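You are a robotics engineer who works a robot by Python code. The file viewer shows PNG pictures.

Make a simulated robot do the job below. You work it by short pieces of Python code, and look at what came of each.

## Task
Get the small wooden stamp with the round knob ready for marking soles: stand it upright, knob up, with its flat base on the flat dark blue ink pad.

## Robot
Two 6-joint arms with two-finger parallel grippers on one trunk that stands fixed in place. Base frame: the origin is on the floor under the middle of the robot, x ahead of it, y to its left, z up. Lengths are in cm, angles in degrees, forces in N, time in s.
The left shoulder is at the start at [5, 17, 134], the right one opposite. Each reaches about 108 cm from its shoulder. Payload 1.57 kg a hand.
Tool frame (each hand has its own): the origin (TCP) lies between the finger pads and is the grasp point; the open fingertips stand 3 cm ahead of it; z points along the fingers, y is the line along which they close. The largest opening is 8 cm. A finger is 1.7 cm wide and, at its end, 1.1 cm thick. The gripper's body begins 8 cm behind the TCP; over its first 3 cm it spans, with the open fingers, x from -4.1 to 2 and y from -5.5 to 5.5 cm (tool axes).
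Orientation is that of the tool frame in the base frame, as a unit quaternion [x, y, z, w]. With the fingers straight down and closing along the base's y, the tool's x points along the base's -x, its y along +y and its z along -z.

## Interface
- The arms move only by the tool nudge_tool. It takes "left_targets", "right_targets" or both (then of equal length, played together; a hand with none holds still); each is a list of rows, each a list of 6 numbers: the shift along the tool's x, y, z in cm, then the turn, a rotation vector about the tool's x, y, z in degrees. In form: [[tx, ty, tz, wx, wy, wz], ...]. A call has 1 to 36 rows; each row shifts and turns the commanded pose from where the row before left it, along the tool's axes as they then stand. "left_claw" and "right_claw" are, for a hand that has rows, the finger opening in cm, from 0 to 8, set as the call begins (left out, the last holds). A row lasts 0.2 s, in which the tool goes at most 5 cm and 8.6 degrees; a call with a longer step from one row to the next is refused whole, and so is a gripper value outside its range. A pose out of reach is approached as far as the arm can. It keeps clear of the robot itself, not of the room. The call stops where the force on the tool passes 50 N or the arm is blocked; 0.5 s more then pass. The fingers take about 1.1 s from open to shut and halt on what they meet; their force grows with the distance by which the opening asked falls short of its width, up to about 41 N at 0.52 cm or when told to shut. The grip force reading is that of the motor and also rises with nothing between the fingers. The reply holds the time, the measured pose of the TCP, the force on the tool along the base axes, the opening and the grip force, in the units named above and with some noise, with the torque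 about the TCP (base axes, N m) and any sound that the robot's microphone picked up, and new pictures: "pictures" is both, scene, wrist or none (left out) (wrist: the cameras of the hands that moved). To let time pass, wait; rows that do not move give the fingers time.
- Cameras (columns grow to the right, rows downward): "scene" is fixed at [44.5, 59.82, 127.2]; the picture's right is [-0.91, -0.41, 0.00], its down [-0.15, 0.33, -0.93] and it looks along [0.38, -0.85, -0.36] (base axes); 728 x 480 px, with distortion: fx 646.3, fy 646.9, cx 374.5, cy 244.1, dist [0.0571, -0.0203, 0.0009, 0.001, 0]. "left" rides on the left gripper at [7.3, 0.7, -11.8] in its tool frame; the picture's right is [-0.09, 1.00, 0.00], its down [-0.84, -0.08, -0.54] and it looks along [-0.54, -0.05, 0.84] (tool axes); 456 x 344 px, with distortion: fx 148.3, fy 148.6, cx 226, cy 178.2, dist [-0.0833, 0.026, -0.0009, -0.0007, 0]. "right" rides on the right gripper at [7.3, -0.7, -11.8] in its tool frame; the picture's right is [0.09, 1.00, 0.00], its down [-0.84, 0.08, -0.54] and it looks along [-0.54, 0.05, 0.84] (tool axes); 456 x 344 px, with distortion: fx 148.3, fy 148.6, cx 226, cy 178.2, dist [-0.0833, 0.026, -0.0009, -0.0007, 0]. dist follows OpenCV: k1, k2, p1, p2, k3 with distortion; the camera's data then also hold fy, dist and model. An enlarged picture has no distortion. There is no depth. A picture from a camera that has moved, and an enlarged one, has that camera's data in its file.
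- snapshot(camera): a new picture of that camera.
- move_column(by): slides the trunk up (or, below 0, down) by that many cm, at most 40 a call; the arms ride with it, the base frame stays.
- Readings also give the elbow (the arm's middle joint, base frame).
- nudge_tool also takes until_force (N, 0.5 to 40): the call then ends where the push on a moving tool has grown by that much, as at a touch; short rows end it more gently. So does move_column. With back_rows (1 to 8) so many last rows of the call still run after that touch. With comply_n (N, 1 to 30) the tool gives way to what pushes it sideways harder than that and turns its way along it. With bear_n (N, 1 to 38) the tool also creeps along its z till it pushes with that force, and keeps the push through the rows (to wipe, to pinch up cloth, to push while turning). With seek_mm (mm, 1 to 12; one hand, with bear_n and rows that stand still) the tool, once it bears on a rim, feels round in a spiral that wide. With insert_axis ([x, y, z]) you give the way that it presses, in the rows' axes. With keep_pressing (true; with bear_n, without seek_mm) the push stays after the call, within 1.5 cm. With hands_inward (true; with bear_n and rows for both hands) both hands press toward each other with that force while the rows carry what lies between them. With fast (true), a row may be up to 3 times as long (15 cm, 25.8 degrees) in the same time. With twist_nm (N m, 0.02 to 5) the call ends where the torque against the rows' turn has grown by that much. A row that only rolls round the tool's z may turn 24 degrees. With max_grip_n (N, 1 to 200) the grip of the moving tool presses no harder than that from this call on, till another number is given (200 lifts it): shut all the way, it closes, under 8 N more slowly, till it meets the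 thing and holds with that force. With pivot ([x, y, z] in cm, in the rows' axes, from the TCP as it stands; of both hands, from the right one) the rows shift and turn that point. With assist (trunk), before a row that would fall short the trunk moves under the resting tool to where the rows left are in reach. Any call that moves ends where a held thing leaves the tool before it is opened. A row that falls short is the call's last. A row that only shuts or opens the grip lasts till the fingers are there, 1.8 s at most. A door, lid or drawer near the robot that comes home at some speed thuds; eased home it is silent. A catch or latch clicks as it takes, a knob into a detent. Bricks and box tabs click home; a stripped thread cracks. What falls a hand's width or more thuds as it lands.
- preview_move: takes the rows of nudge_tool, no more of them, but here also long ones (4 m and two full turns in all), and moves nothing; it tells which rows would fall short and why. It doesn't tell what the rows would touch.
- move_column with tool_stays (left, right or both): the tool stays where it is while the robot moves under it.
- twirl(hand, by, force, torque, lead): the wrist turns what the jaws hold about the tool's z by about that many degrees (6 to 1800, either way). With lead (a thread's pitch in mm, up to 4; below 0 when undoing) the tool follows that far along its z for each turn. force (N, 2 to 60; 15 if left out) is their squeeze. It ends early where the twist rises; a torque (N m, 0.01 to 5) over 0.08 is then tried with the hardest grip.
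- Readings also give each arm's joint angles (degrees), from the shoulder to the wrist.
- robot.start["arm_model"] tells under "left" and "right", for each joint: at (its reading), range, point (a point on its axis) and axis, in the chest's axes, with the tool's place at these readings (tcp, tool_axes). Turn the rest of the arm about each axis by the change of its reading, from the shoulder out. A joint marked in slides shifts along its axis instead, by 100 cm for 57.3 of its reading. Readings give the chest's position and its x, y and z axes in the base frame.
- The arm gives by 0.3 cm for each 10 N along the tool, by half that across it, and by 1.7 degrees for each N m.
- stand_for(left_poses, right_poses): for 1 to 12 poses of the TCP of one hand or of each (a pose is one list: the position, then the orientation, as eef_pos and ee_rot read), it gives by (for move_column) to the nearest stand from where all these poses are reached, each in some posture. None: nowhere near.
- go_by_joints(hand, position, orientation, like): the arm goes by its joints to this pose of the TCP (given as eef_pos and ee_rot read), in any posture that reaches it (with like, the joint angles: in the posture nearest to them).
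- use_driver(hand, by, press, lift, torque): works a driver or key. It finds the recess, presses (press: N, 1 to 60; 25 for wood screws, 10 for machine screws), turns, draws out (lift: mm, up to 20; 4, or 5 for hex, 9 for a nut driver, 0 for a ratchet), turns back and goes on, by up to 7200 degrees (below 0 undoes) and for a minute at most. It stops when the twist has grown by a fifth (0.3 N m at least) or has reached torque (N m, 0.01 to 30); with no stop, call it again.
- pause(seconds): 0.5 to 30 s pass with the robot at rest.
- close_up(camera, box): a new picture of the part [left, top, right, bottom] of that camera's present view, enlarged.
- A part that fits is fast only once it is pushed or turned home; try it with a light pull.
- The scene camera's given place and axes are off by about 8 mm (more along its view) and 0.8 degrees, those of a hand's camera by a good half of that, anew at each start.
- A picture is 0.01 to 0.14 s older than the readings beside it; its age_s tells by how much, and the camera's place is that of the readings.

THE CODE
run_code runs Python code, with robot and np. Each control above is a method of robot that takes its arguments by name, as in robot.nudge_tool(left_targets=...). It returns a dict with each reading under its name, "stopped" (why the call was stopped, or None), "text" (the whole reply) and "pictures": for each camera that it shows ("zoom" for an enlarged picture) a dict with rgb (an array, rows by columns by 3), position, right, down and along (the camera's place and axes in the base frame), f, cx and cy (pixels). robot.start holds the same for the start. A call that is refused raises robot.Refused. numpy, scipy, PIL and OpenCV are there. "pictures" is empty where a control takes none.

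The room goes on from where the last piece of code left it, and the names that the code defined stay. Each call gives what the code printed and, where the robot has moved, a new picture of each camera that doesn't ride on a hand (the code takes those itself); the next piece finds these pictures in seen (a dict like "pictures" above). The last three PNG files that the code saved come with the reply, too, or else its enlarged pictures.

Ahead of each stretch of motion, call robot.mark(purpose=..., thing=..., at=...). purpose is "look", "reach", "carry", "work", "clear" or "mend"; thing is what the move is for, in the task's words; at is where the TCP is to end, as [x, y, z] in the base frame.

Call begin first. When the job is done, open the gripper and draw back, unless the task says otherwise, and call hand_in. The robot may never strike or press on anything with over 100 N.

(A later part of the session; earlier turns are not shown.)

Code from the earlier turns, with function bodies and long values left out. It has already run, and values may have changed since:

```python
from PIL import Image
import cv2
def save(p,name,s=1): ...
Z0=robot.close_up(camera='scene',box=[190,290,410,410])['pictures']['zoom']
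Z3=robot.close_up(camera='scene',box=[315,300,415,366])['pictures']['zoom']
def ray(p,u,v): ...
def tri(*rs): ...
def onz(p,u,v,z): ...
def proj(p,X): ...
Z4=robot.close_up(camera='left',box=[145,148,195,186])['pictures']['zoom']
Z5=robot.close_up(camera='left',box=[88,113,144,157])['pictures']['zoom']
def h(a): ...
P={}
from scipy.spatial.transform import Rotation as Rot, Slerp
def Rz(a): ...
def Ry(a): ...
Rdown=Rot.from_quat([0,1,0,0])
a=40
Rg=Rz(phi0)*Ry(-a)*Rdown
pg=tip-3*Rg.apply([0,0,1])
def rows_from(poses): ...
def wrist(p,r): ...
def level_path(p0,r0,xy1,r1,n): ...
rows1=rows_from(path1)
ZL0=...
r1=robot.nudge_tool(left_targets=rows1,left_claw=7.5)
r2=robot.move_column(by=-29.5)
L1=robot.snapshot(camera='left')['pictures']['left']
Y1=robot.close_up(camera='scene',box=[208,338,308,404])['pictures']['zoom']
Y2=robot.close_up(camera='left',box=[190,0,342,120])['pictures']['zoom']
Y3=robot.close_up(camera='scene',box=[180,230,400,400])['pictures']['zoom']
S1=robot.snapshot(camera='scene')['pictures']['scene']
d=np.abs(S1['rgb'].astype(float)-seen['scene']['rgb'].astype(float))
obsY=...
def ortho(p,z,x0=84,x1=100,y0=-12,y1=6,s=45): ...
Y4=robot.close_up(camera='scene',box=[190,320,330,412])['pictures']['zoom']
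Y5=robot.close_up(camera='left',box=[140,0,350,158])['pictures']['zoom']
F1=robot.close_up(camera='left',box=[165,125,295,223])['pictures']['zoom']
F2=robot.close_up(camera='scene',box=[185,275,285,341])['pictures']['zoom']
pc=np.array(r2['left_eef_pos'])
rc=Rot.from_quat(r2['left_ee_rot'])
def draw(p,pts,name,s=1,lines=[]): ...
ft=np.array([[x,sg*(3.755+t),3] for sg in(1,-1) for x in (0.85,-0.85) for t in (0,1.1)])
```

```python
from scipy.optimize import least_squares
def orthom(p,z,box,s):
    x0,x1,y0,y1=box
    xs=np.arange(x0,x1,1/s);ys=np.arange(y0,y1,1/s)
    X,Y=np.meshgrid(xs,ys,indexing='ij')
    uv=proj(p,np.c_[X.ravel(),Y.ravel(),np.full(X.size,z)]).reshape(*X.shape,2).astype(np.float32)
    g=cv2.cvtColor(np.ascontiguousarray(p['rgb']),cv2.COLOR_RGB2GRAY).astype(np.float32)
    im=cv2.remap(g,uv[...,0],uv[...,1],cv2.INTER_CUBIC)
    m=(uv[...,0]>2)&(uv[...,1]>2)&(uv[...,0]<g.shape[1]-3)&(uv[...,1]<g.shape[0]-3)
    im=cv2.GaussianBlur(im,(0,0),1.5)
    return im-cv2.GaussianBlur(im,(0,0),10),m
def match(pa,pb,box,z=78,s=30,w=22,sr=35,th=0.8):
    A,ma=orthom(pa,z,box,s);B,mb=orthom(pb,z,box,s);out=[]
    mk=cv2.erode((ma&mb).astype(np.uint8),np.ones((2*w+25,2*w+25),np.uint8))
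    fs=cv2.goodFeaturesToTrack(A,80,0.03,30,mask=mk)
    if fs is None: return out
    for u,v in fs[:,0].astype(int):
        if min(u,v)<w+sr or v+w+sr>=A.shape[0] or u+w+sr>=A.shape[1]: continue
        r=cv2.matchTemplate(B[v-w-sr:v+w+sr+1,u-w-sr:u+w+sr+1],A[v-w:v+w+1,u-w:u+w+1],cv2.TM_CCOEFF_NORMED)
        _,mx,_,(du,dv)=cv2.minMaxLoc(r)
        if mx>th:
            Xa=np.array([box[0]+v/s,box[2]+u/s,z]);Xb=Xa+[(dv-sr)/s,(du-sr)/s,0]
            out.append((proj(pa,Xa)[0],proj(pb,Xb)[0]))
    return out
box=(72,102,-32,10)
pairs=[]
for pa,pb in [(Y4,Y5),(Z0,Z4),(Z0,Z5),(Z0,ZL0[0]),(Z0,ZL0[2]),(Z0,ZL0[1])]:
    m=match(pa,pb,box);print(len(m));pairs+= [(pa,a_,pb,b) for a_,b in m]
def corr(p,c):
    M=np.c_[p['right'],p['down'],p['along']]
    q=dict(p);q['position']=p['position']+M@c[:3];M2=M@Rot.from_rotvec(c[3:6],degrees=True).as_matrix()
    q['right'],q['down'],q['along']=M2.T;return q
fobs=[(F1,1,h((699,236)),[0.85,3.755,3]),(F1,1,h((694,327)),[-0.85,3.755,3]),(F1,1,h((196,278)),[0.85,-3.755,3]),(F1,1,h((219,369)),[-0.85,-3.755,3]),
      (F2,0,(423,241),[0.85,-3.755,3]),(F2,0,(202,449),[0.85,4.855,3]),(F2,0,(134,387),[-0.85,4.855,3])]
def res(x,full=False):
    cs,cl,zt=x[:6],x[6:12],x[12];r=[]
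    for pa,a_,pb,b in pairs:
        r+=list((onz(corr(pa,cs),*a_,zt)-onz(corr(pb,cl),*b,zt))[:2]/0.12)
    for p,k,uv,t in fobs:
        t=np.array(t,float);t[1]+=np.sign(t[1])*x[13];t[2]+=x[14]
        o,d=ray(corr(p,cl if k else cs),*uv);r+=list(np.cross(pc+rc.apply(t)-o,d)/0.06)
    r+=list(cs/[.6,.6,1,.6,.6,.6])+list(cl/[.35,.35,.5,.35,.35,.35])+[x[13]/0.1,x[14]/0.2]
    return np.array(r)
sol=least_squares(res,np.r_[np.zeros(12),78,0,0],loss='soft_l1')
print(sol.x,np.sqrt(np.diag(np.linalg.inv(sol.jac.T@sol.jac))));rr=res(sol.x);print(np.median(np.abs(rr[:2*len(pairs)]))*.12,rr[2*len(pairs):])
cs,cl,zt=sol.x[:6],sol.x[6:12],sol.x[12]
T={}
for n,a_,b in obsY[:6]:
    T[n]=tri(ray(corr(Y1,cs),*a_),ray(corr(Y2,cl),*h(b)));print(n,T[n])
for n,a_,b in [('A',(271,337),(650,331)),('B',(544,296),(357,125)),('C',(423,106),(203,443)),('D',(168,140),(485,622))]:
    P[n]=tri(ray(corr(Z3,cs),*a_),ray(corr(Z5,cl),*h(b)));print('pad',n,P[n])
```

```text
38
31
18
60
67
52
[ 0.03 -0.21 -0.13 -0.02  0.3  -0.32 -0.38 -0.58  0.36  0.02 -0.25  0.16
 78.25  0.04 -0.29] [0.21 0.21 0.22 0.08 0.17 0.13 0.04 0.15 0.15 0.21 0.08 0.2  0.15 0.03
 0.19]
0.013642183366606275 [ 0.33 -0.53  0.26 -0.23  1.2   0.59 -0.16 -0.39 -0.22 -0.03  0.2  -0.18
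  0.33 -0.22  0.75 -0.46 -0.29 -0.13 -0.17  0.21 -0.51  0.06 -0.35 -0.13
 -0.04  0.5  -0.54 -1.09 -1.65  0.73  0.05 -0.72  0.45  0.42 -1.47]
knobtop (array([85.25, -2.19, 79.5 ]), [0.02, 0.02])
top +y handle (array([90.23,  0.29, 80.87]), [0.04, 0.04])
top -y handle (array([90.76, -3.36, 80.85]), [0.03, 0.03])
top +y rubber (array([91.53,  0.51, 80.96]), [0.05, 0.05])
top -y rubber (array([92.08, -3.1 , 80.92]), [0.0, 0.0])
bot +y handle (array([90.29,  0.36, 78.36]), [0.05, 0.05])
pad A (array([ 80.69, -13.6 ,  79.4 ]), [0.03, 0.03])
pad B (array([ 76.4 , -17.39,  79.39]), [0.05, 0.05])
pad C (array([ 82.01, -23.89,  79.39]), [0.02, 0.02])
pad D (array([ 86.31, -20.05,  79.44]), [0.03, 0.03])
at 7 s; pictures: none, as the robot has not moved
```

```python
ctr=np.mean([T[k][0] for k in ('top +y handle','top -y handle','top +y rubber','top -y rubber')],axis=0)
phi0=8.1
Rg2=Rz(phi0)*Ry(-a)*Rdown
ax=np.array([np.cos(np.radians(phi0)),np.sin(np.radians(phi0)),0])
base=np.r_[ctr[:2],zt]+1.0*ax
tip=base-1.15*ax+[0,0,1.05]
pg=tip-3*Rg2.apply([0,0,1]);print(pg)
# commanded orientation is Rg; shift by the measured difference
path=level_path(pc,Rg,pg,Rg2,5)
robot.mark(purpose='reach',thing='small wooden stamp',at=[float(x) for x in pg])
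r3=robot.nudge_tool(left_targets=rows_from(path))
print(r3['text'])
W1=robot.close_up(camera='left',box=[130,20,330,200])['pictures']['zoom']
W2=robot.close_up(camera='scene',box=[200,310,330,400])['pictures']['zoom']
p3=np.array(r3['left_eef_pos']);q3=Rot.from_quat(r3['left_ee_rot'])
pts=np.vstack([[T[k][0] for k in T],np.r_[p3[:2],pg[2]]+q3.apply(ft)])
draw(corr(W1,cl),pts,'W1.png',2);draw(corr(W2,cs),pts,'W2.png')
```

```text
[89.09 -1.71 81.59]
t: 8.1
left_eef_pos: [89.31, -1.73, 87.52]
left_ee_rot: [-0.067, 0.938, 0.023, 0.34]
left_wrist_force: [-0.7, -0.4, -0.7]
left_ft_torque: [-0.02, -0.01, 0.01]
left_opening: 7.51
left_grasp_force: 0.0
left_joint angles: [-16.3, 0.0, 8.8, 10.2, -19.0, -54.3, 30.6]
left_elbow: [65.44, -0.64, 104.53]
right_eef_pos: [52.97, -36.15, 82.43]
right_ee_rot: [0.0, 1.0, 0.0, 0.0]
right_wrist_force: [0.3, 0.2, 0.8]
right_ft_torque: [0.0, -0.01, -0.01]
right_opening: 7.98
right_grasp_force: 0.1
right_joint angles: [21.8, 0.0, 3.3, 3.3, 0.0, -90.0, -21.8]
right_elbow: [43.31, -32.69, 104.52]
left joints allow a turn about the tool's z of: [200.0, -140.0]
trunk travel left (down, up): [-55.0, 42.0]
chest position: [0.11, -0.04, 104.45]
chest axes: [[1.0, 0.0, -0.0005], [0.0, 1.0, 0.0005], [0.0005, -0.0005, 1.0]]
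at 8 s; pictures: scene, W1.png, W2.png
```

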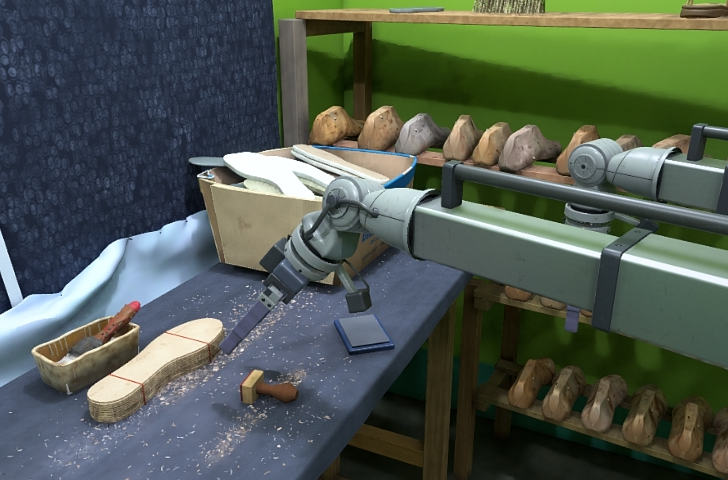

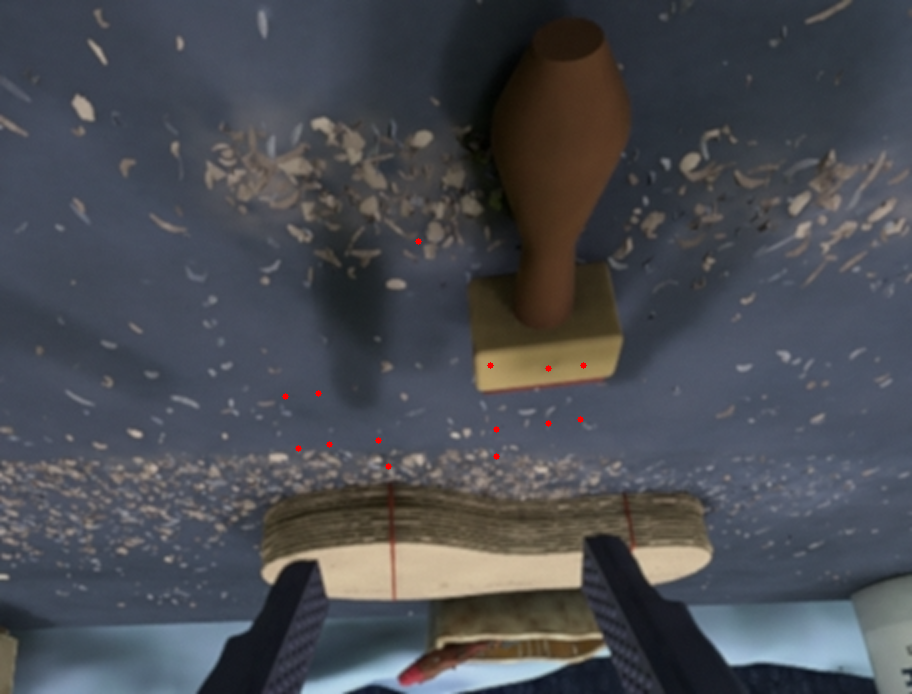

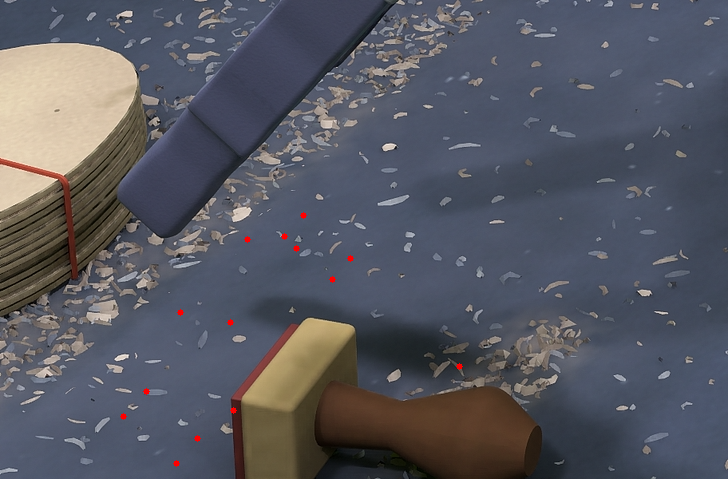

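```python
V1=robot.close_up(camera='scene',box=[220,352,320,418])['pictures']['zoom']
rp=robot.pause(seconds=1.0);print(rp['text'])
V1b=robot.close_up(camera='scene',box=[220,352,320,418])['pictures']['zoom']
V2=robot.close_up(camera='left',box=[190,10,342,130])['pictures']['zoom']
print(np.abs(V1['rgb'].astype(float)-V1b['rgb']).mean())
save(V1,'V1.png');save(V1b,'V1b.png');save(V2,'V2.png',2)
```

```text
t: 9.1
left_eef_pos: [89.34, -1.78, 87.52]
left_ee_rot: [-0.067, 0.938, 0.023, 0.34]
left_wrist_force: [-0.4, 0.3, -0.8]
left_mean force: [0.13, 0.06, -0.14]
left_ft_torque: [0.02, 0.03, 0.03]
left_opening: 7.51
left_grasp_force: 0.0
left_joint angles: [-16.3, 0.0, 8.8, 10.2, -19.0, -54.3, 30.7]
left_elbow: [65.57, -0.82, 104.59]
right_eef_pos: [52.97, -36.15, 82.43]
right_ee_rot: [0.0, 1.0, 0.0, 0.0]
right_wrist_force: [0.5, 0.1, 0.8]
right_mean force: [0.31, -0.07, -0.07]
right_ft_torque: [0.0, 0.02, 0.0]
right_opening: 7.98
right_grasp_force: 0.2
right_joint angles: [21.8, 0.0, 3.3, 3.3, 0.0, -90.0, -21.8]
right_elbow: [43.31, -32.69, 104.52]
trunk travel left (down, up): [-55.0, 42.0]
chest position: [0.11, -0.04, 104.45]
chest axes: [[1.0, 0.0, -0.0006], [0.0, 1.0, 0.0005], [0.0006, -0.0005, 1.0]]
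1.0163974856041662
at 9 s; pictures: scene, V1.png, V1b.png, V2.png
```

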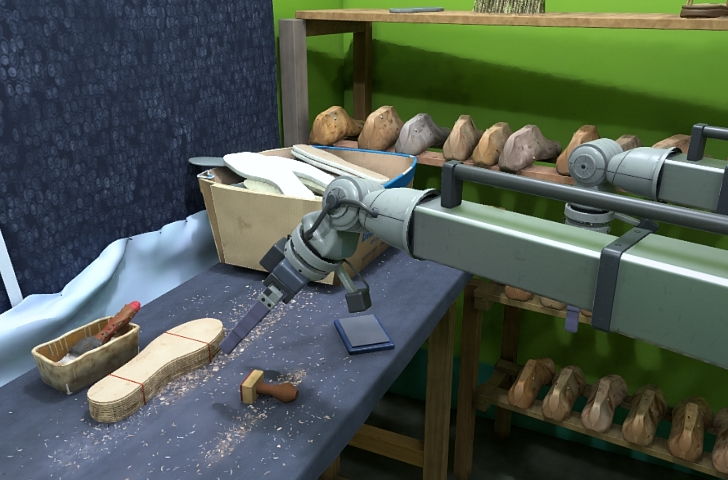

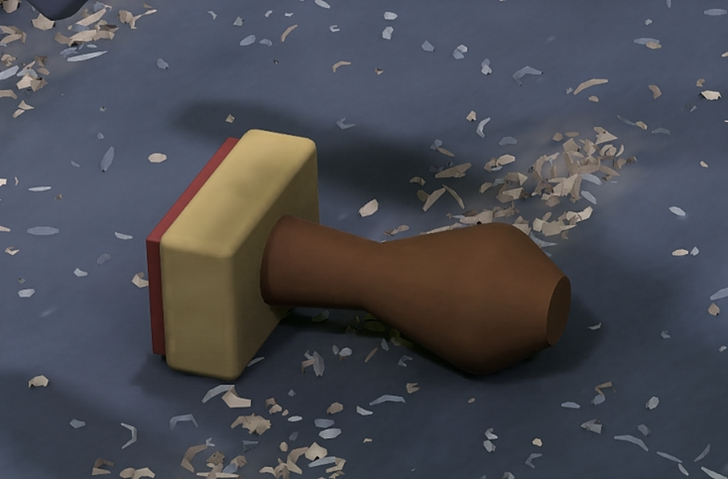

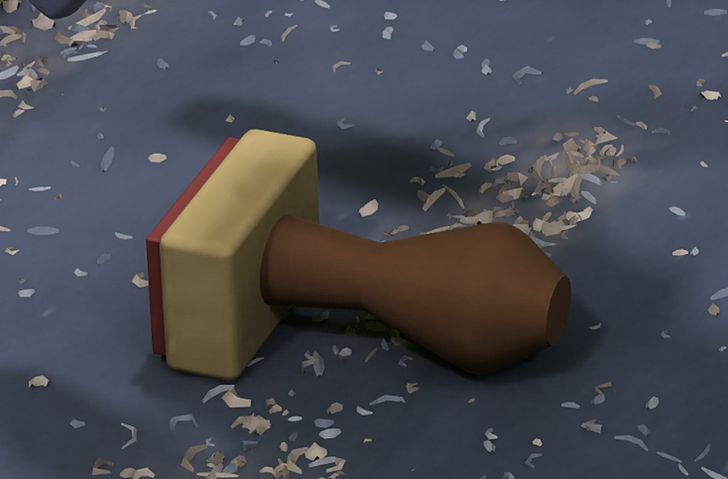

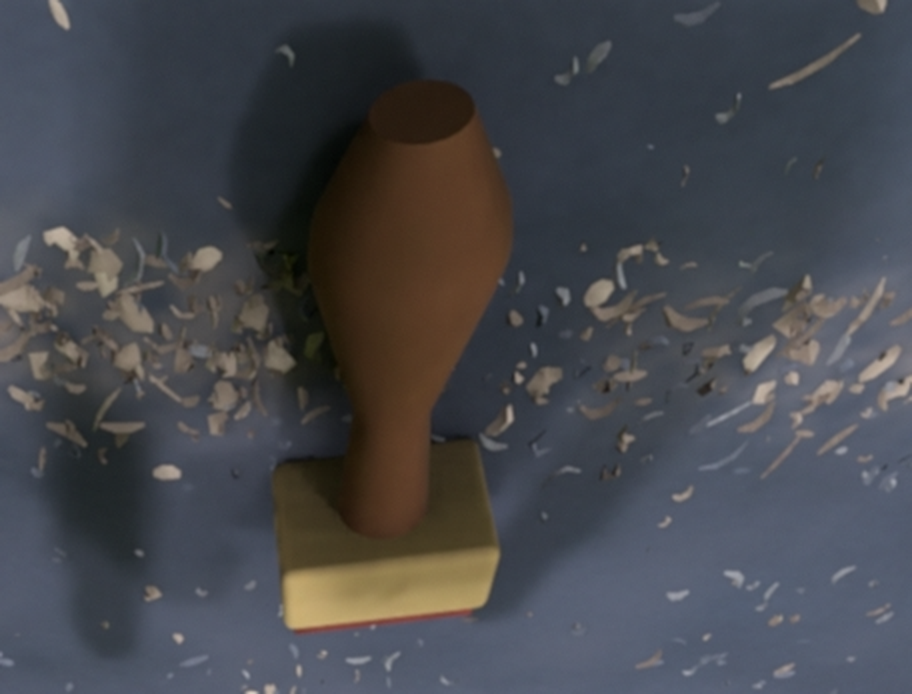

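```python
obsV=[('knobtop',(559,311),(422,111)),('top +y handle',(229,256),(498,547)),('top -y handle',(314,142),(284,571)),('top +y rubber',(162,243),(484,606)),('top -y rubber',(247,129),(288,628)),('bot +y handle',(237,377),(476,440))]
T2={}
for n,a_,b in obsV:
    T2[n]=tri(ray(corr(V1b,cs),*a_),ray(corr(V2,cl),*h(b)));print(n,T2[n],T2[n][0]-T[n][0])
ctr=np.mean([T2[k][0] for k in ('top +y handle','top -y handle','top +y rubber','top -y rubber')],axis=0)
d=ctr-T2['knobtop'][0];yaw=np.degrees(np.arctan2(d[1],d[0]));print(ctr,yaw)
assert abs(yaw-8)<2.5 and max(max(T2[k][1]) for k in T2)<0.2
base=np.r_[ctr[:2],zt]+1.0*ax
tip=base-1.2*ax+[0,0,1.05]
pg=tip-3*Rg2.apply([0,0,1]);print(pg)
pc3=np.array(rp['left_eef_pos'])
robot.mark(purpose='reach',thing='small wooden stamp',at=[float(x) for x in pg])
r4=robot.nudge_tool(left_targets=rows_from(level_path(pc3,Rg2,pg,Rg2,4)))
print(r4['left_eef_pos'],r4['stopped'])
V3=robot.close_up(camera='scene',box=[220,352,320,418])['pictures']['zoom']
def smask(p):
    im=p['rgb'].astype(int);return cv2.morphologyEx((im[...,0]-im[...,2]>20).astype(np.uint8),cv2.MORPH_OPEN,np.ones((21,21),np.uint8))>0
m1,m2=smask(V1b),smask(V3);iou=(m1&m2).sum()/(m1|m2).sum();print('iou',iou)
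if iou>0.9 and np.linalg.norm(np.array(r4['left_eef_pos'])[:2]-pg[:2])<0.3:
    r5=robot.move_column(by=float(pg[2]-r4['left_eef_pos'][2]),until_force=5)
    print(r5['text'])
V4=robot.close_up(camera='scene',box=[205,335,335,425])['pictures']['zoom']
V5=robot.close_up(camera='left',box=[140,70,320,215])['pictures']['zoom']
save(V4,'V4.png');save(V5,'V5.png',2)
```

```text
knobtop (array([81.7 ,  0.21, 79.53]), [0.01, 0.01]) [-3.55  2.4   0.03]
top +y handle (array([86.63,  2.87, 80.85]), [0.05, 0.05]) [-3.6   2.58 -0.02]
top -y handle (array([87.23, -0.74, 80.86]), [0.09, 0.09]) [-3.53  2.62  0.01]
top +y rubber (array([87.88,  3.1 , 80.93]), [0.01, 0.01]) [-3.66  2.59 -0.02]
top -y rubber (array([88.52, -0.49, 80.94]), [0.06, 0.06]) [-3.57  2.6   0.02]
bot +y handle (array([86.65,  2.88, 78.39]), [0.03, 0.03]) [-3.65  2.52  0.03]
[87.56  1.18 80.9 ] 9.403202939994918
[85.46  0.88 81.59]
[85.35, 0.79, 87.54] None
iou 0.975068538519568
t: 14.5
left_eef_pos: [85.32, 1.03, 81.54]
left_ee_rot: [-0.067, 0.938, 0.024, 0.34]
left_wrist_force: [0.3, -0.8, -0.1]
left_ft_torque: [0.01, -0.01, -0.02]
left_opening: 7.51
left_grasp_force: 0.1
left_joint angles: [-15.2, 0.0, 7.5, 8.9, -18.3, -53.8, 29.4]
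left_elbow: [61.52, 1.46, 98.3]
right_eef_pos: [52.89, -36.18, 76.43]
right_ee_rot: [0.0, 1.0, 0.0, 0.0]
right_wrist_force: [0.5, -0.6, 0.2]
right_ft_torque: [-0.02, 0.01, -0.02]
right_opening: 7.98
right_grasp_force: 0.0
right_joint angles: [21.8, 0.0, 3.3, 3.3, 0.0, -90.0, -21.8]
right_elbow: [43.87, -32.56, 98.58]
trunk travel left (down, up): [-49.0, 48.0]
chest position: [0.06, -0.14, 98.49]
chest axes: [[1.0, 0.0, -0.0005], [0.0, 1.0, 0.0005], [0.0005, -0.0005, 1.0]]
at 15 s; pictures: scene, V4.png, V5.png
```

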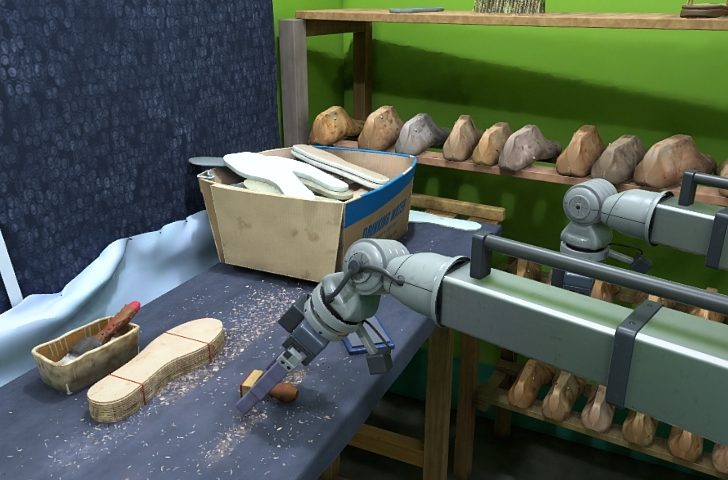

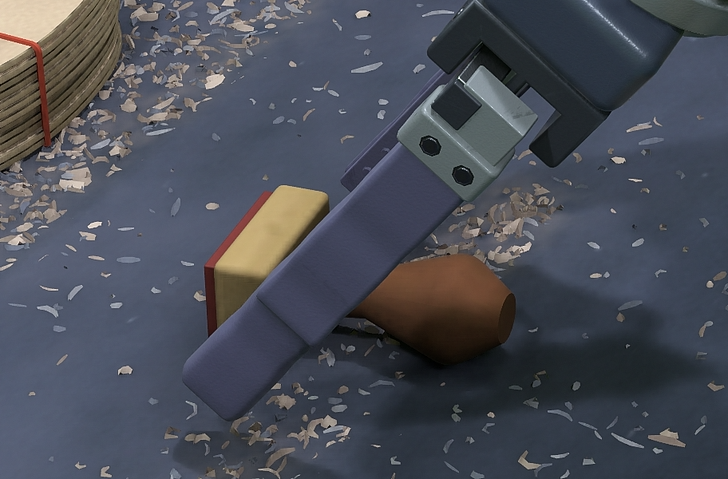

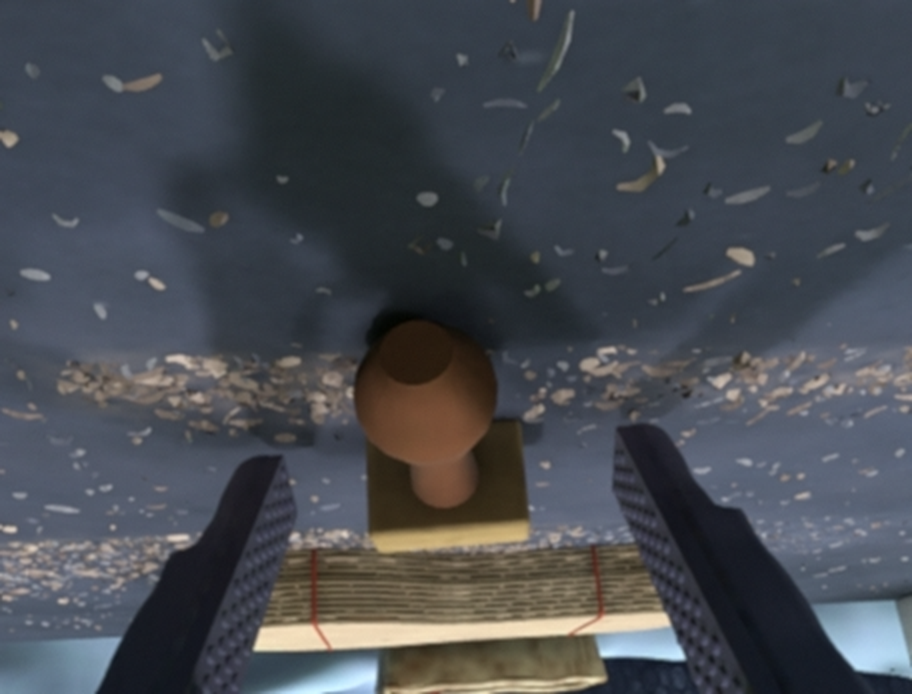

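```python
r6=robot.nudge_tool(left_targets=[[0,0,0,0,0,0]],left_claw=0,max_grip_n=20)
print(r6['text'])
G1=robot.close_up(camera='scene',box=[220,352,320,418])['pictures']['zoom']
G2=robot.close_up(camera='left',box=[180,120,270,192])['pictures']['zoom']
save(G1,'G1.png');save(G2,'G2.png',2)
```

```text
t: 17.3
left_eef_pos: [85.26, 1.0, 81.55]
left_ee_rot: [-0.067, 0.938, 0.024, 0.34]
left_wrist_force: [-0.4, -0.1, 1.2]
left_mean force: [0.02, -0.02, 0.23]
left_ft_torque: [0.03, -0.02, -0.02]
left_opening: 3.69
left_grasp_force: 19.0
left_joint angles: [-15.1, 0.0, 7.5, 8.9, -18.3, -53.9, 29.3]
left_elbow: [61.41, 1.73, 98.32]
right_eef_pos: [52.89, -36.17, 76.44]
right_ee_rot: [0.0, 1.0, 0.0, 0.0]
right_wrist_force: [-0.3, 0.0, -0.6]
right_mean force: [-0.02, 0.01, 0.15]
right_ft_torque: [0.02, 0.0, 0.02]
right_opening: 7.98
right_grasp_force: 0.2
right_joint angles: [21.8, 0.0, 3.3, 3.3, 0.0, -90.0, -21.8]
right_elbow: [43.87, -32.56, 98.58]
left joints allow a turn about the tool's z of: [200.0, -140.0]
trunk travel left (down, up): [-49.0, 48.0]
chest position: [0.06, -0.14, 98.5]
chest axes: [[1.0, 0.0, -0.0005], [0.0, 1.0, 0.0005], [0.0005, -0.0005, 1.0]]
at 17 s; pictures: scene, G1.png, G2.png
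```

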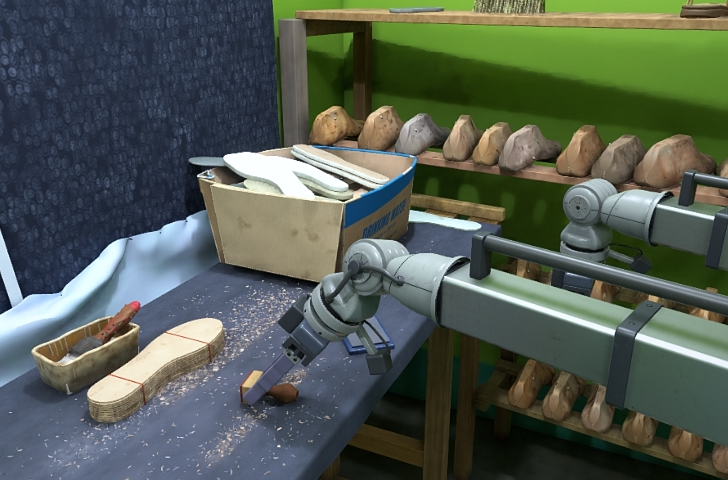

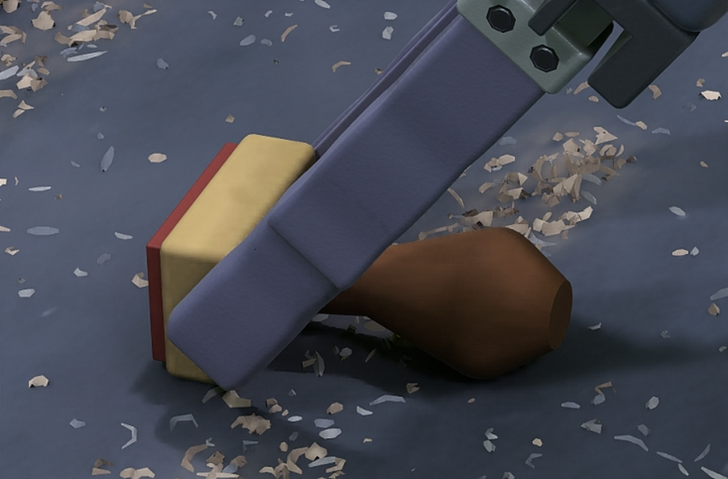

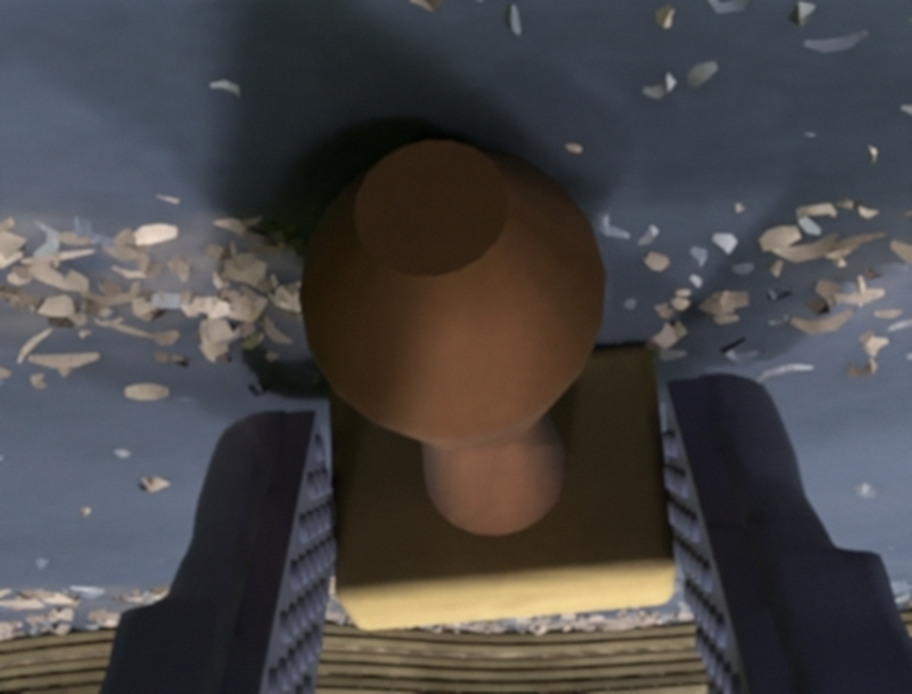

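```python
p6=np.array(r6['left_eef_pos']);q6=Rot.from_quat(r6['left_ee_rot'])
b_t=q6.inv().apply(np.r_[base[:2],79.63]-p6);b_t[1]=0
up_t=q6.inv().apply(-ax*np.cos(np.radians(1))+[0,0,-np.sin(np.radians(1))]);up_t[1]=0;up_t/=np.linalg.norm(up_t)
tilt=np.degrees(np.arctan2(up_t[0],-up_t[2]));print(b_t,up_t,tilt)
padc=np.mean([P[k][0] for k in 'ABCD'],axis=0)
Rp=Rz(-116-180)*Ry(tilt)*Rdown;print(Rp.apply(up_t),padc)
pp=padc-Rp.apply(b_t);print(pp)
lift=8.5
path2=level_path(p6+[0,0,lift],Rg2,pp,Rp,20);rows2=rows_from(path2)
side_t=np.cross([0,1,0],up_t)
corn_t=np.array([b_t+sx*1.35*side_t+[0,sy*1.95,0]+hh*up_t for hh in (0,1.75) for sx,sy in ((1,1),(1,-1),(-1,-1),(-1,1))])
low=[(p+r.apply(corn_t))[:,2].min() for p,r in path2];print(np.array(low))
pv=robot.preview_move(left_targets=rows2)['text'];print(pv,np.linalg.norm(np.array(rows2)[:,3:],axis=1).max())
assert 'every row' in pv and min(low)>80.5
robot.mark(purpose='carry',thing='small wooden stamp',at=[float(x) for x in pp])
r7=robot.move_column(by=lift);print(r7['left_eef_pos'],r7['left_opening'],r7['left_grasp_force'],r7['stopped'])
assert r7['left_opening']>3.4
r8=robot.nudge_tool(left_targets=rows2);print(r8['text'])
H1=robot.close_up(camera='scene',box=[270,215,470,365])['pictures']['zoom']
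H2=robot.close_up(camera='left',box=[180,120,270,192])['pictures']['zoom']
H3=robot.snapshot(camera='left')['pictures']['left']
save(H1,'H1.png');save(H2,'H2.png',2);save(H3,'H3.png',2)
```

```text
[-1.31  0.    3.59] [ 0.78  0.   -0.63] 51.15369584510133
[ 0. -0.  1.] [ 81.35 -18.73  79.41]
[ 82.22 -16.96  82.68]
[86.75 86.58 86.05 85.24 84.26 83.21 82.2  81.34 80.73 80.44 80.51 80.96
 81.75 82.83 84.1  85.46 86.8  88.01 88.97 89.61 89.83]
every row is in reach 7.745200219089722
Traceback (most recent call last):
  File "code15", line 15, in <module>
    assert 'every row' in pv and min(low)>80.5
           ^^^^^^^^^^^^^^^^^^^^^^^^^^^^^^^^^^^
AssertionError
at 17 s; pictures: scene
```

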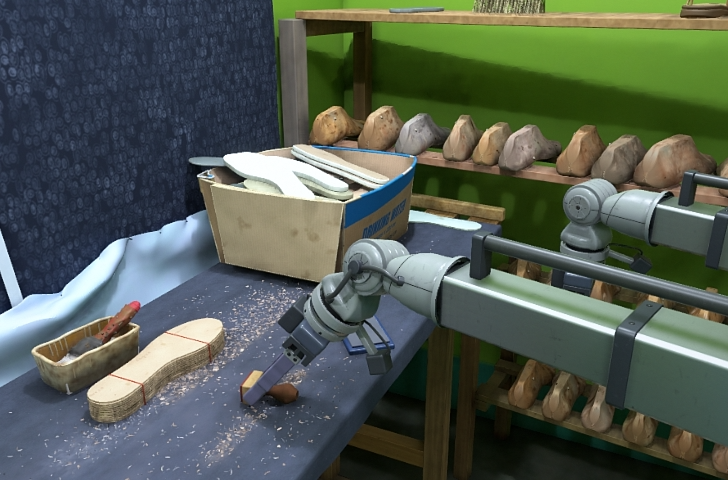

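```python
lift=10
robot.mark(purpose='carry',thing='small wooden stamp',at=[float(x) for x in pp])
r7=robot.move_column(by=lift);print(r7['left_eef_pos'],r7['left_opening'],r7['left_grasp_force'],r7['stopped'])
assert r7['left_opening']>3.4
r8=robot.nudge_tool(left_targets=rows2);print(r8['text'])
H1=robot.close_up(camera='scene',box=[270,215,470,365])['pictures']['zoom']
H2=robot.close_up(camera='left',box=[180,120,270,192])['pictures']['zoom']
H3=robot.snapshot(camera='left')['pictures']['left']
save(H1,'H1.png');save(H2,'H2.png',2);save(H3,'H3.png',2)
```

```text
[85.26, 0.98, 91.55] 3.69 19.3 None
t: 23.5
left_eef_pos: [82.17, -16.93, 94.68]
left_ee_rot: [-0.477, 0.766, -0.228, -0.366]
left_wrist_force: [-0.5, -0.3, -0.6]
left_ft_torque: [0.02, 0.01, 0.01]
left_opening: 3.69
left_grasp_force: 18.6
left_joint angles: [-12.3, 0.0, 13.2, 13.6, 50.3, -100.7, 81.1]
left_elbow: [80.13, 0.75, 109.02]
right_eef_pos: [52.94, -36.13, 86.53]
right_ee_rot: [0.0, 1.0, 0.0, 0.0]
right_wrist_force: [0.9, -0.4, 0.5]
right_ft_torque: [-0.01, 0.02, 0.02]
right_opening: 7.98
right_grasp_force: 0.2
right_joint angles: [21.8, 0.0, 3.3, 3.3, 0.0, -90.0, -21.8]
right_elbow: [43.65, -32.4, 108.51]
left joints allow a turn about the tool's z of: [250.0, -90.0]
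trunk travel left (down, up): [-59.0, 38.0]
chest position: [0.13, -0.1, 108.56]
chest axes: [[1.0, 0.0, -0.0007], [0.0, 1.0, 0.0005], [0.0007, -0.0005, 1.0]]
at 24 s; pictures: scene, H1.png, H2.png, H3.png
```

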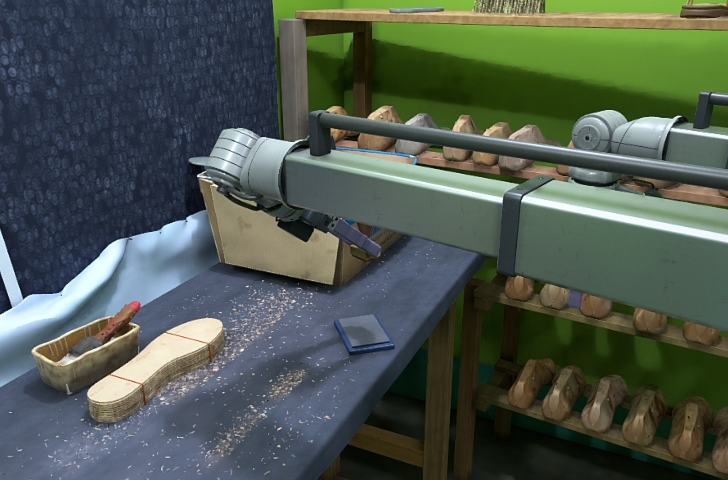

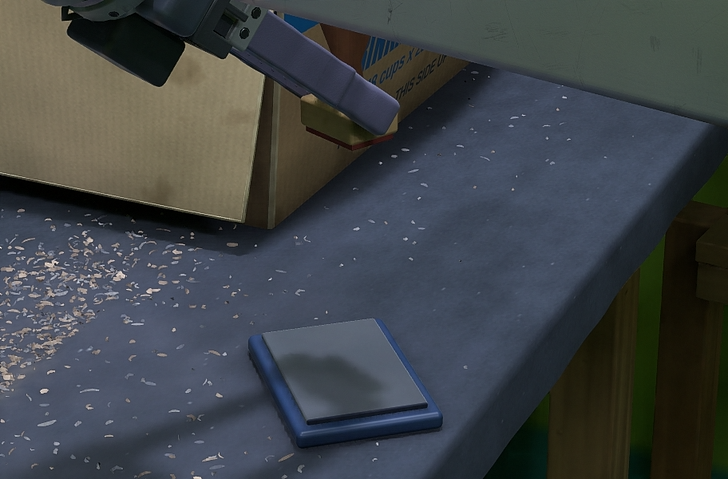

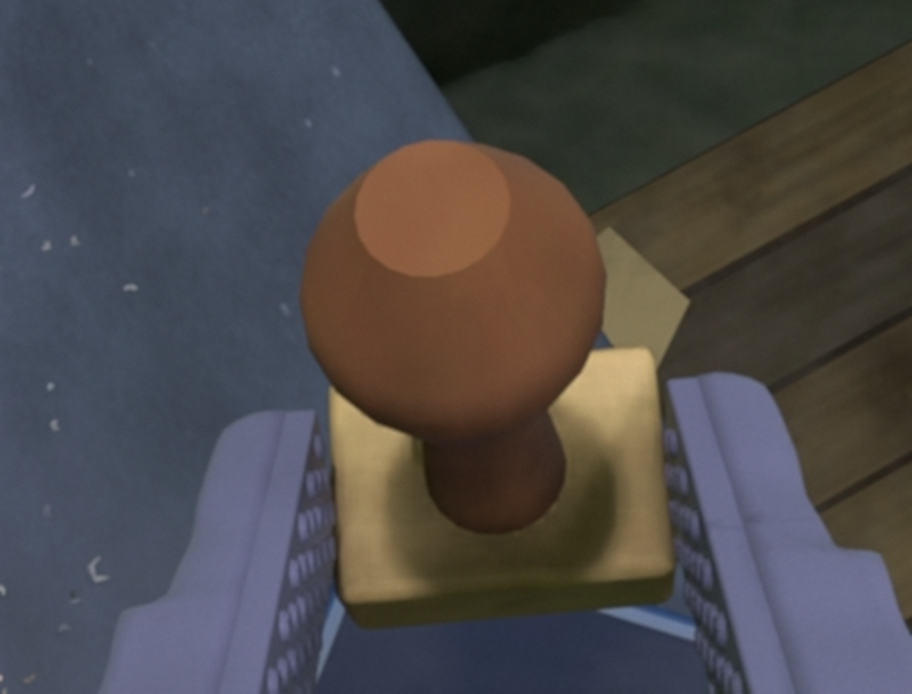

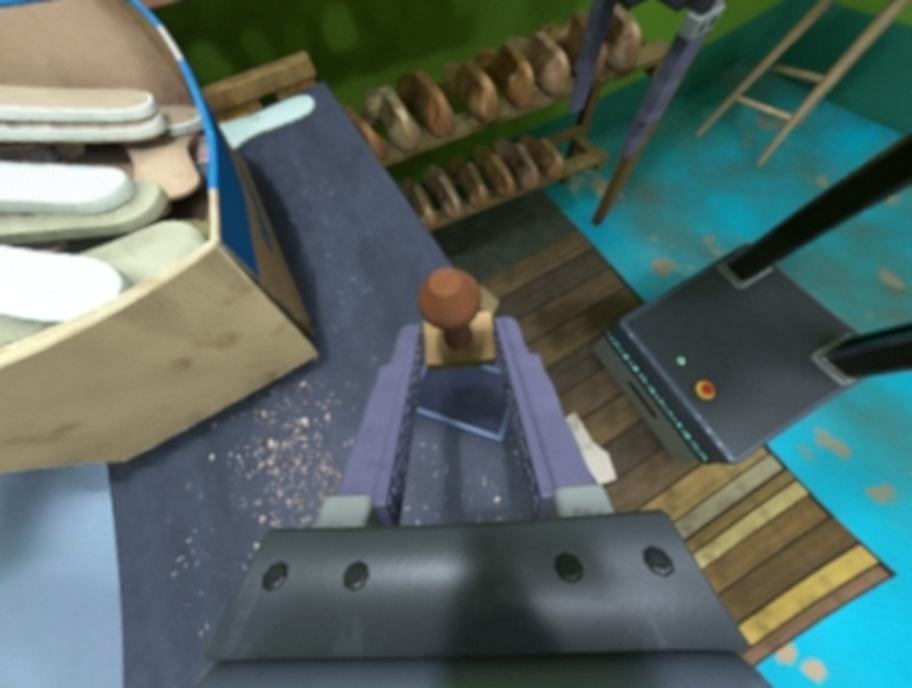

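```python
p8=np.array(r8['left_eef_pos']);q8=Rot.from_quat(r8['left_ee_rot'])
C=p8+q8.apply(corn_t);foot=C[:4].copy();foot[:,2]=padc[2]
print(p8+q8.apply(b_t),q8.apply(up_t))
pts=np.vstack([[P[k][0] for k in 'ABCD'],foot,C])
ln=[(o+i,o+(i+1)%4) for o in (0,4,8,12) for i in range(4)]
J1=robot.close_up(camera='left',box=[175,145,285,228])['pictures']['zoom']
J2=robot.close_up(camera='scene',box=[290,230,440,360])['pictures']['zoom']
draw(corr(J1,cl),pts,'J1.png',2,ln);draw(corr(J2,cs),pts,'J2.png',2,ln)
```

```text
[ 81.3 -18.7  91.4] [-0. -0.  1.]
at 24 s; pictures: J1.png, J2.png
```

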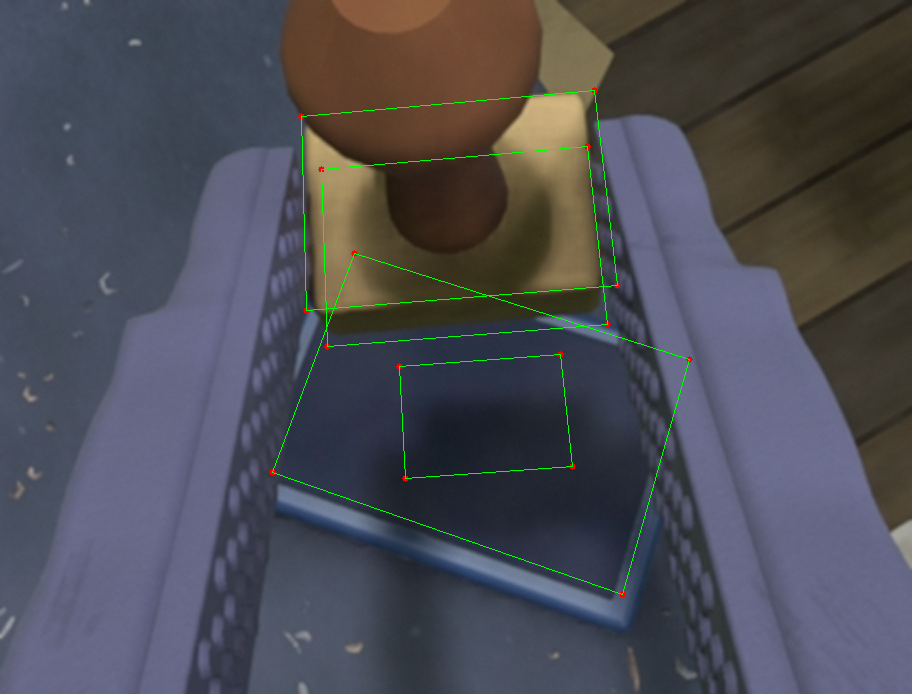

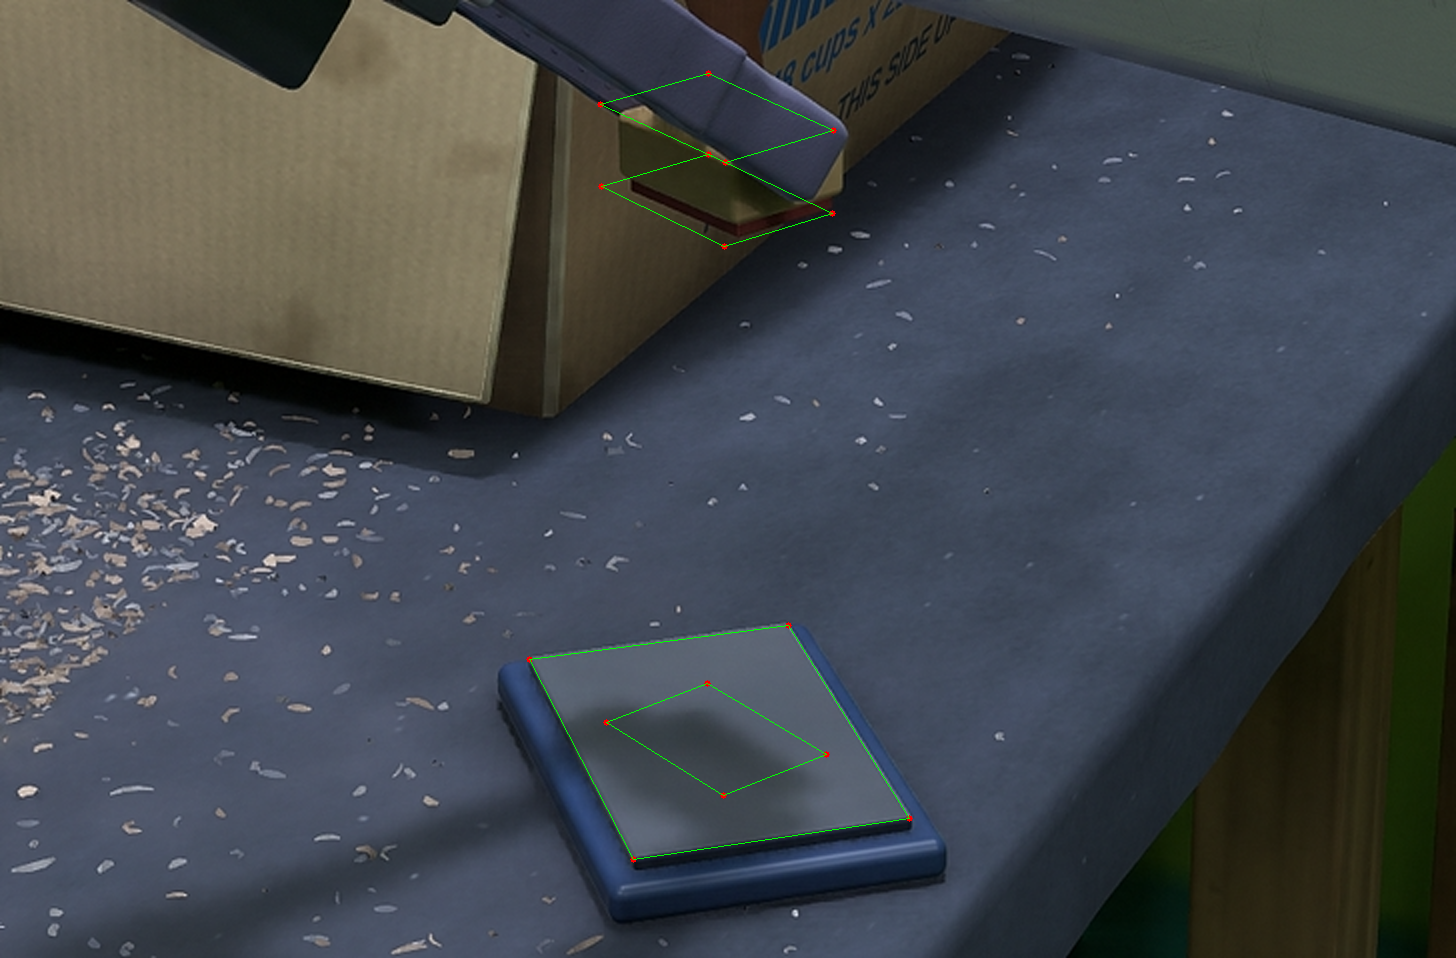

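```python
r9=robot.move_column(by=-11.2);print(r9['left_eef_pos'],r9['left_wrist_force'],r9['stopped'])
K0=robot.close_up(camera='left',box=[165,125,295,223])['pictures']['zoom']
r10=robot.move_column(by=-1.15,until_force=2.5);print(r10['text'])
K1=robot.close_up(camera='scene',box=[290,260,440,360])['pictures']['zoom']
K2=robot.close_up(camera='left',box=[165,115,295,213])['pictures']['zoom']
save(K1,'K1.png');save(K2,'K2.png',2)
```

```text
[82.32, -16.81, 83.44] [-0.8, -0.6, -0.1] None
t: 26.8
left_eef_pos: [82.2, -16.93, 82.72]
left_ee_rot: [-0.476, 0.766, -0.228, -0.367]
left_wrist_force: [-0.2, 0.0, 0.1]
left_ft_torque: [0.0, -0.01, -0.02]
left_opening: 3.74
left_grasp_force: 18.1
left_joint angles: [-12.3, 0.0, 13.2, 13.6, 50.3, -100.7, 81.1]
left_elbow: [80.06, 0.51, 96.57]
right_eef_pos: [52.95, -36.23, 74.54]
right_ee_rot: [0.0, 1.0, 0.0, 0.0]
right_wrist_force: [-0.2, 0.2, 0.2]
right_ft_torque: [-0.02, -0.02, 0.01]
right_opening: 7.98
right_grasp_force: 0.1
right_joint angles: [21.8, 0.0, 3.3, 3.3, 0.0, -90.0, -21.8]
right_elbow: [43.71, -32.28, 96.54]
trunk travel left (down, up): [-47.1, 49.9]
chest position: [0.07, -0.12, 96.54]
chest axes: [[1.0, 0.0, -0.0007], [0.0, 1.0, 0.0006], [0.0007, -0.0006, 1.0]]
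stopped: the force on the tool changed by as much as was asked; the commanded pose is now the measured one
at 27 s; pictures: scene, K1.png, K2.png
```

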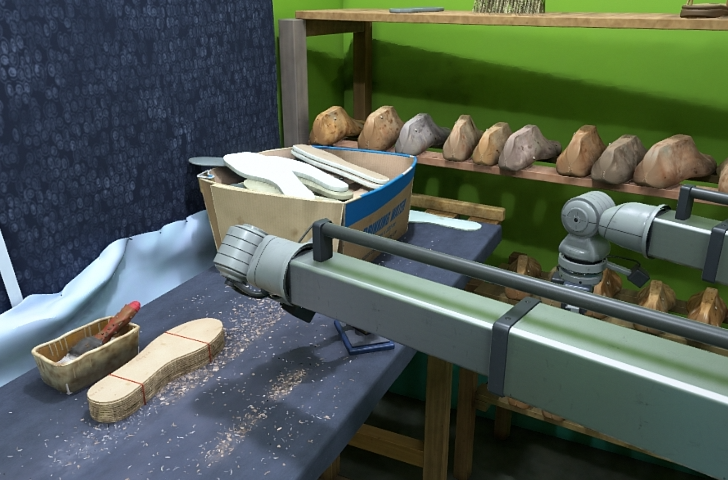

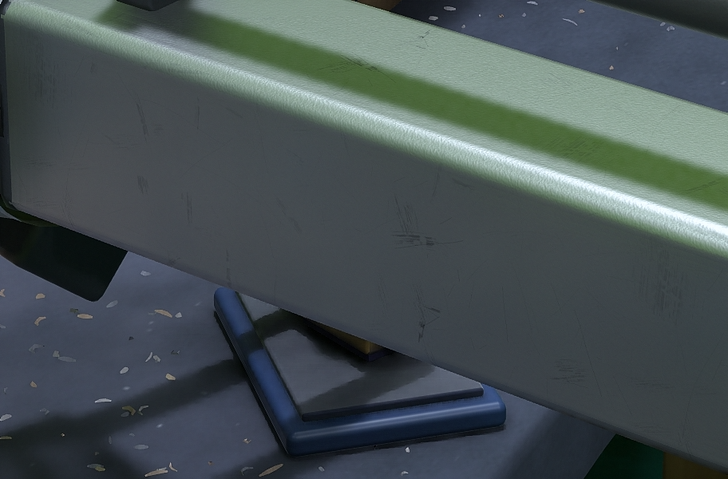

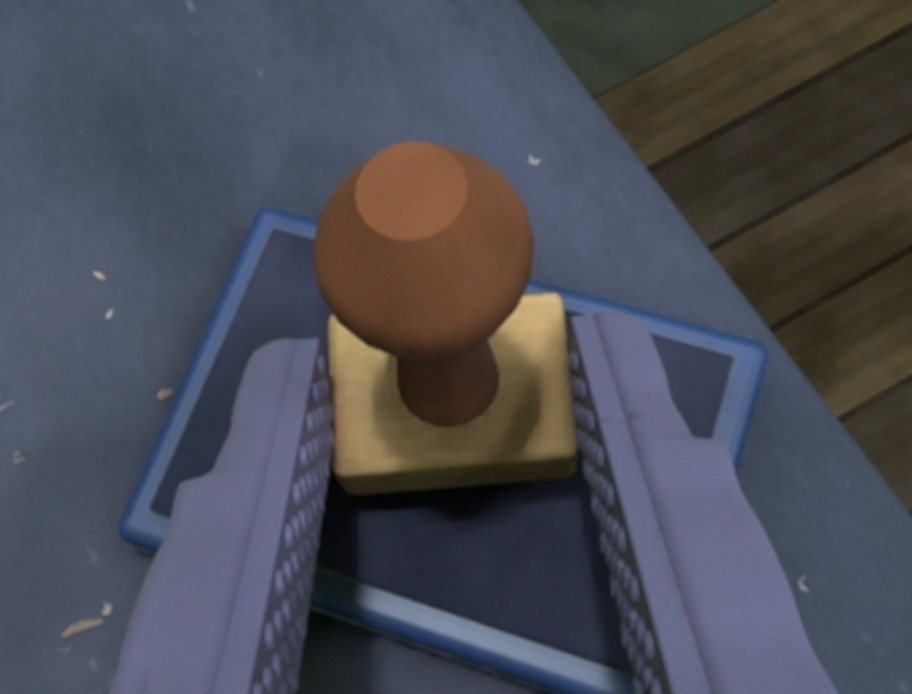

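```python
p10=np.array(r10['left_eef_pos'])
robot.mark(purpose='clear',thing='small wooden stamp',at=[float(x) for x in p10+[0,0,17]])
r11=robot.nudge_tool(left_targets=[[0,0,0,0,0,0]],left_claw=7.5);print(r11['left_eef_pos'],r11['left_opening'],r11['stopped'])
assert r11['left_opening']>6.5
r12=robot.move_column(by=17);print(r12['text'])
M1=robot.close_up(camera='scene',box=[295,270,435,362])['pictures']['zoom']
M2=robot.close_up(camera='left',box=[180,155,290,238])['pictures']['zoom']
save(M1,'M1.png');save(M2,'M2.png',2)
```

```text
[82.2, -16.96, 82.69] 7.5 None
t: 30.0
left_eef_pos: [82.2, -17.03, 99.65]
left_ee_rot: [-0.476, 0.766, -0.228, -0.367]
left_wrist_force: [0.5, -0.5, -0.6]
left_ft_torque: [0.03, 0.0, 0.03]
left_opening: 7.5
left_grasp_force: 0.0
left_joint angles: [-12.4, 0.0, 13.2, 13.6, 50.3, -100.8, 81.1]
left_elbow: [79.81, 0.65, 113.75]
right_eef_pos: [52.87, -36.24, 91.52]
right_ee_rot: [0.0, 1.0, 0.0, 0.0]
right_wrist_force: [1.2, 0.1, 0.7]
right_ft_torque: [-0.03, 0.0, 0.0]
right_opening: 7.98
right_grasp_force: 0.1
right_joint angles: [21.8, 0.0, 3.3, 3.3, 0.0, -90.0, -21.8]
right_elbow: [43.67, -32.42, 113.77]
trunk travel left (down, up): [-64.1, 32.9]
chest position: [0.06, 0.01, 113.66]
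chest axes: [[1.0, 0.0, -0.0005], [0.0, 1.0, 0.0005], [0.0005, -0.0005, 1.0]]
at 30 s; pictures: scene, M1.png, M2.png
```

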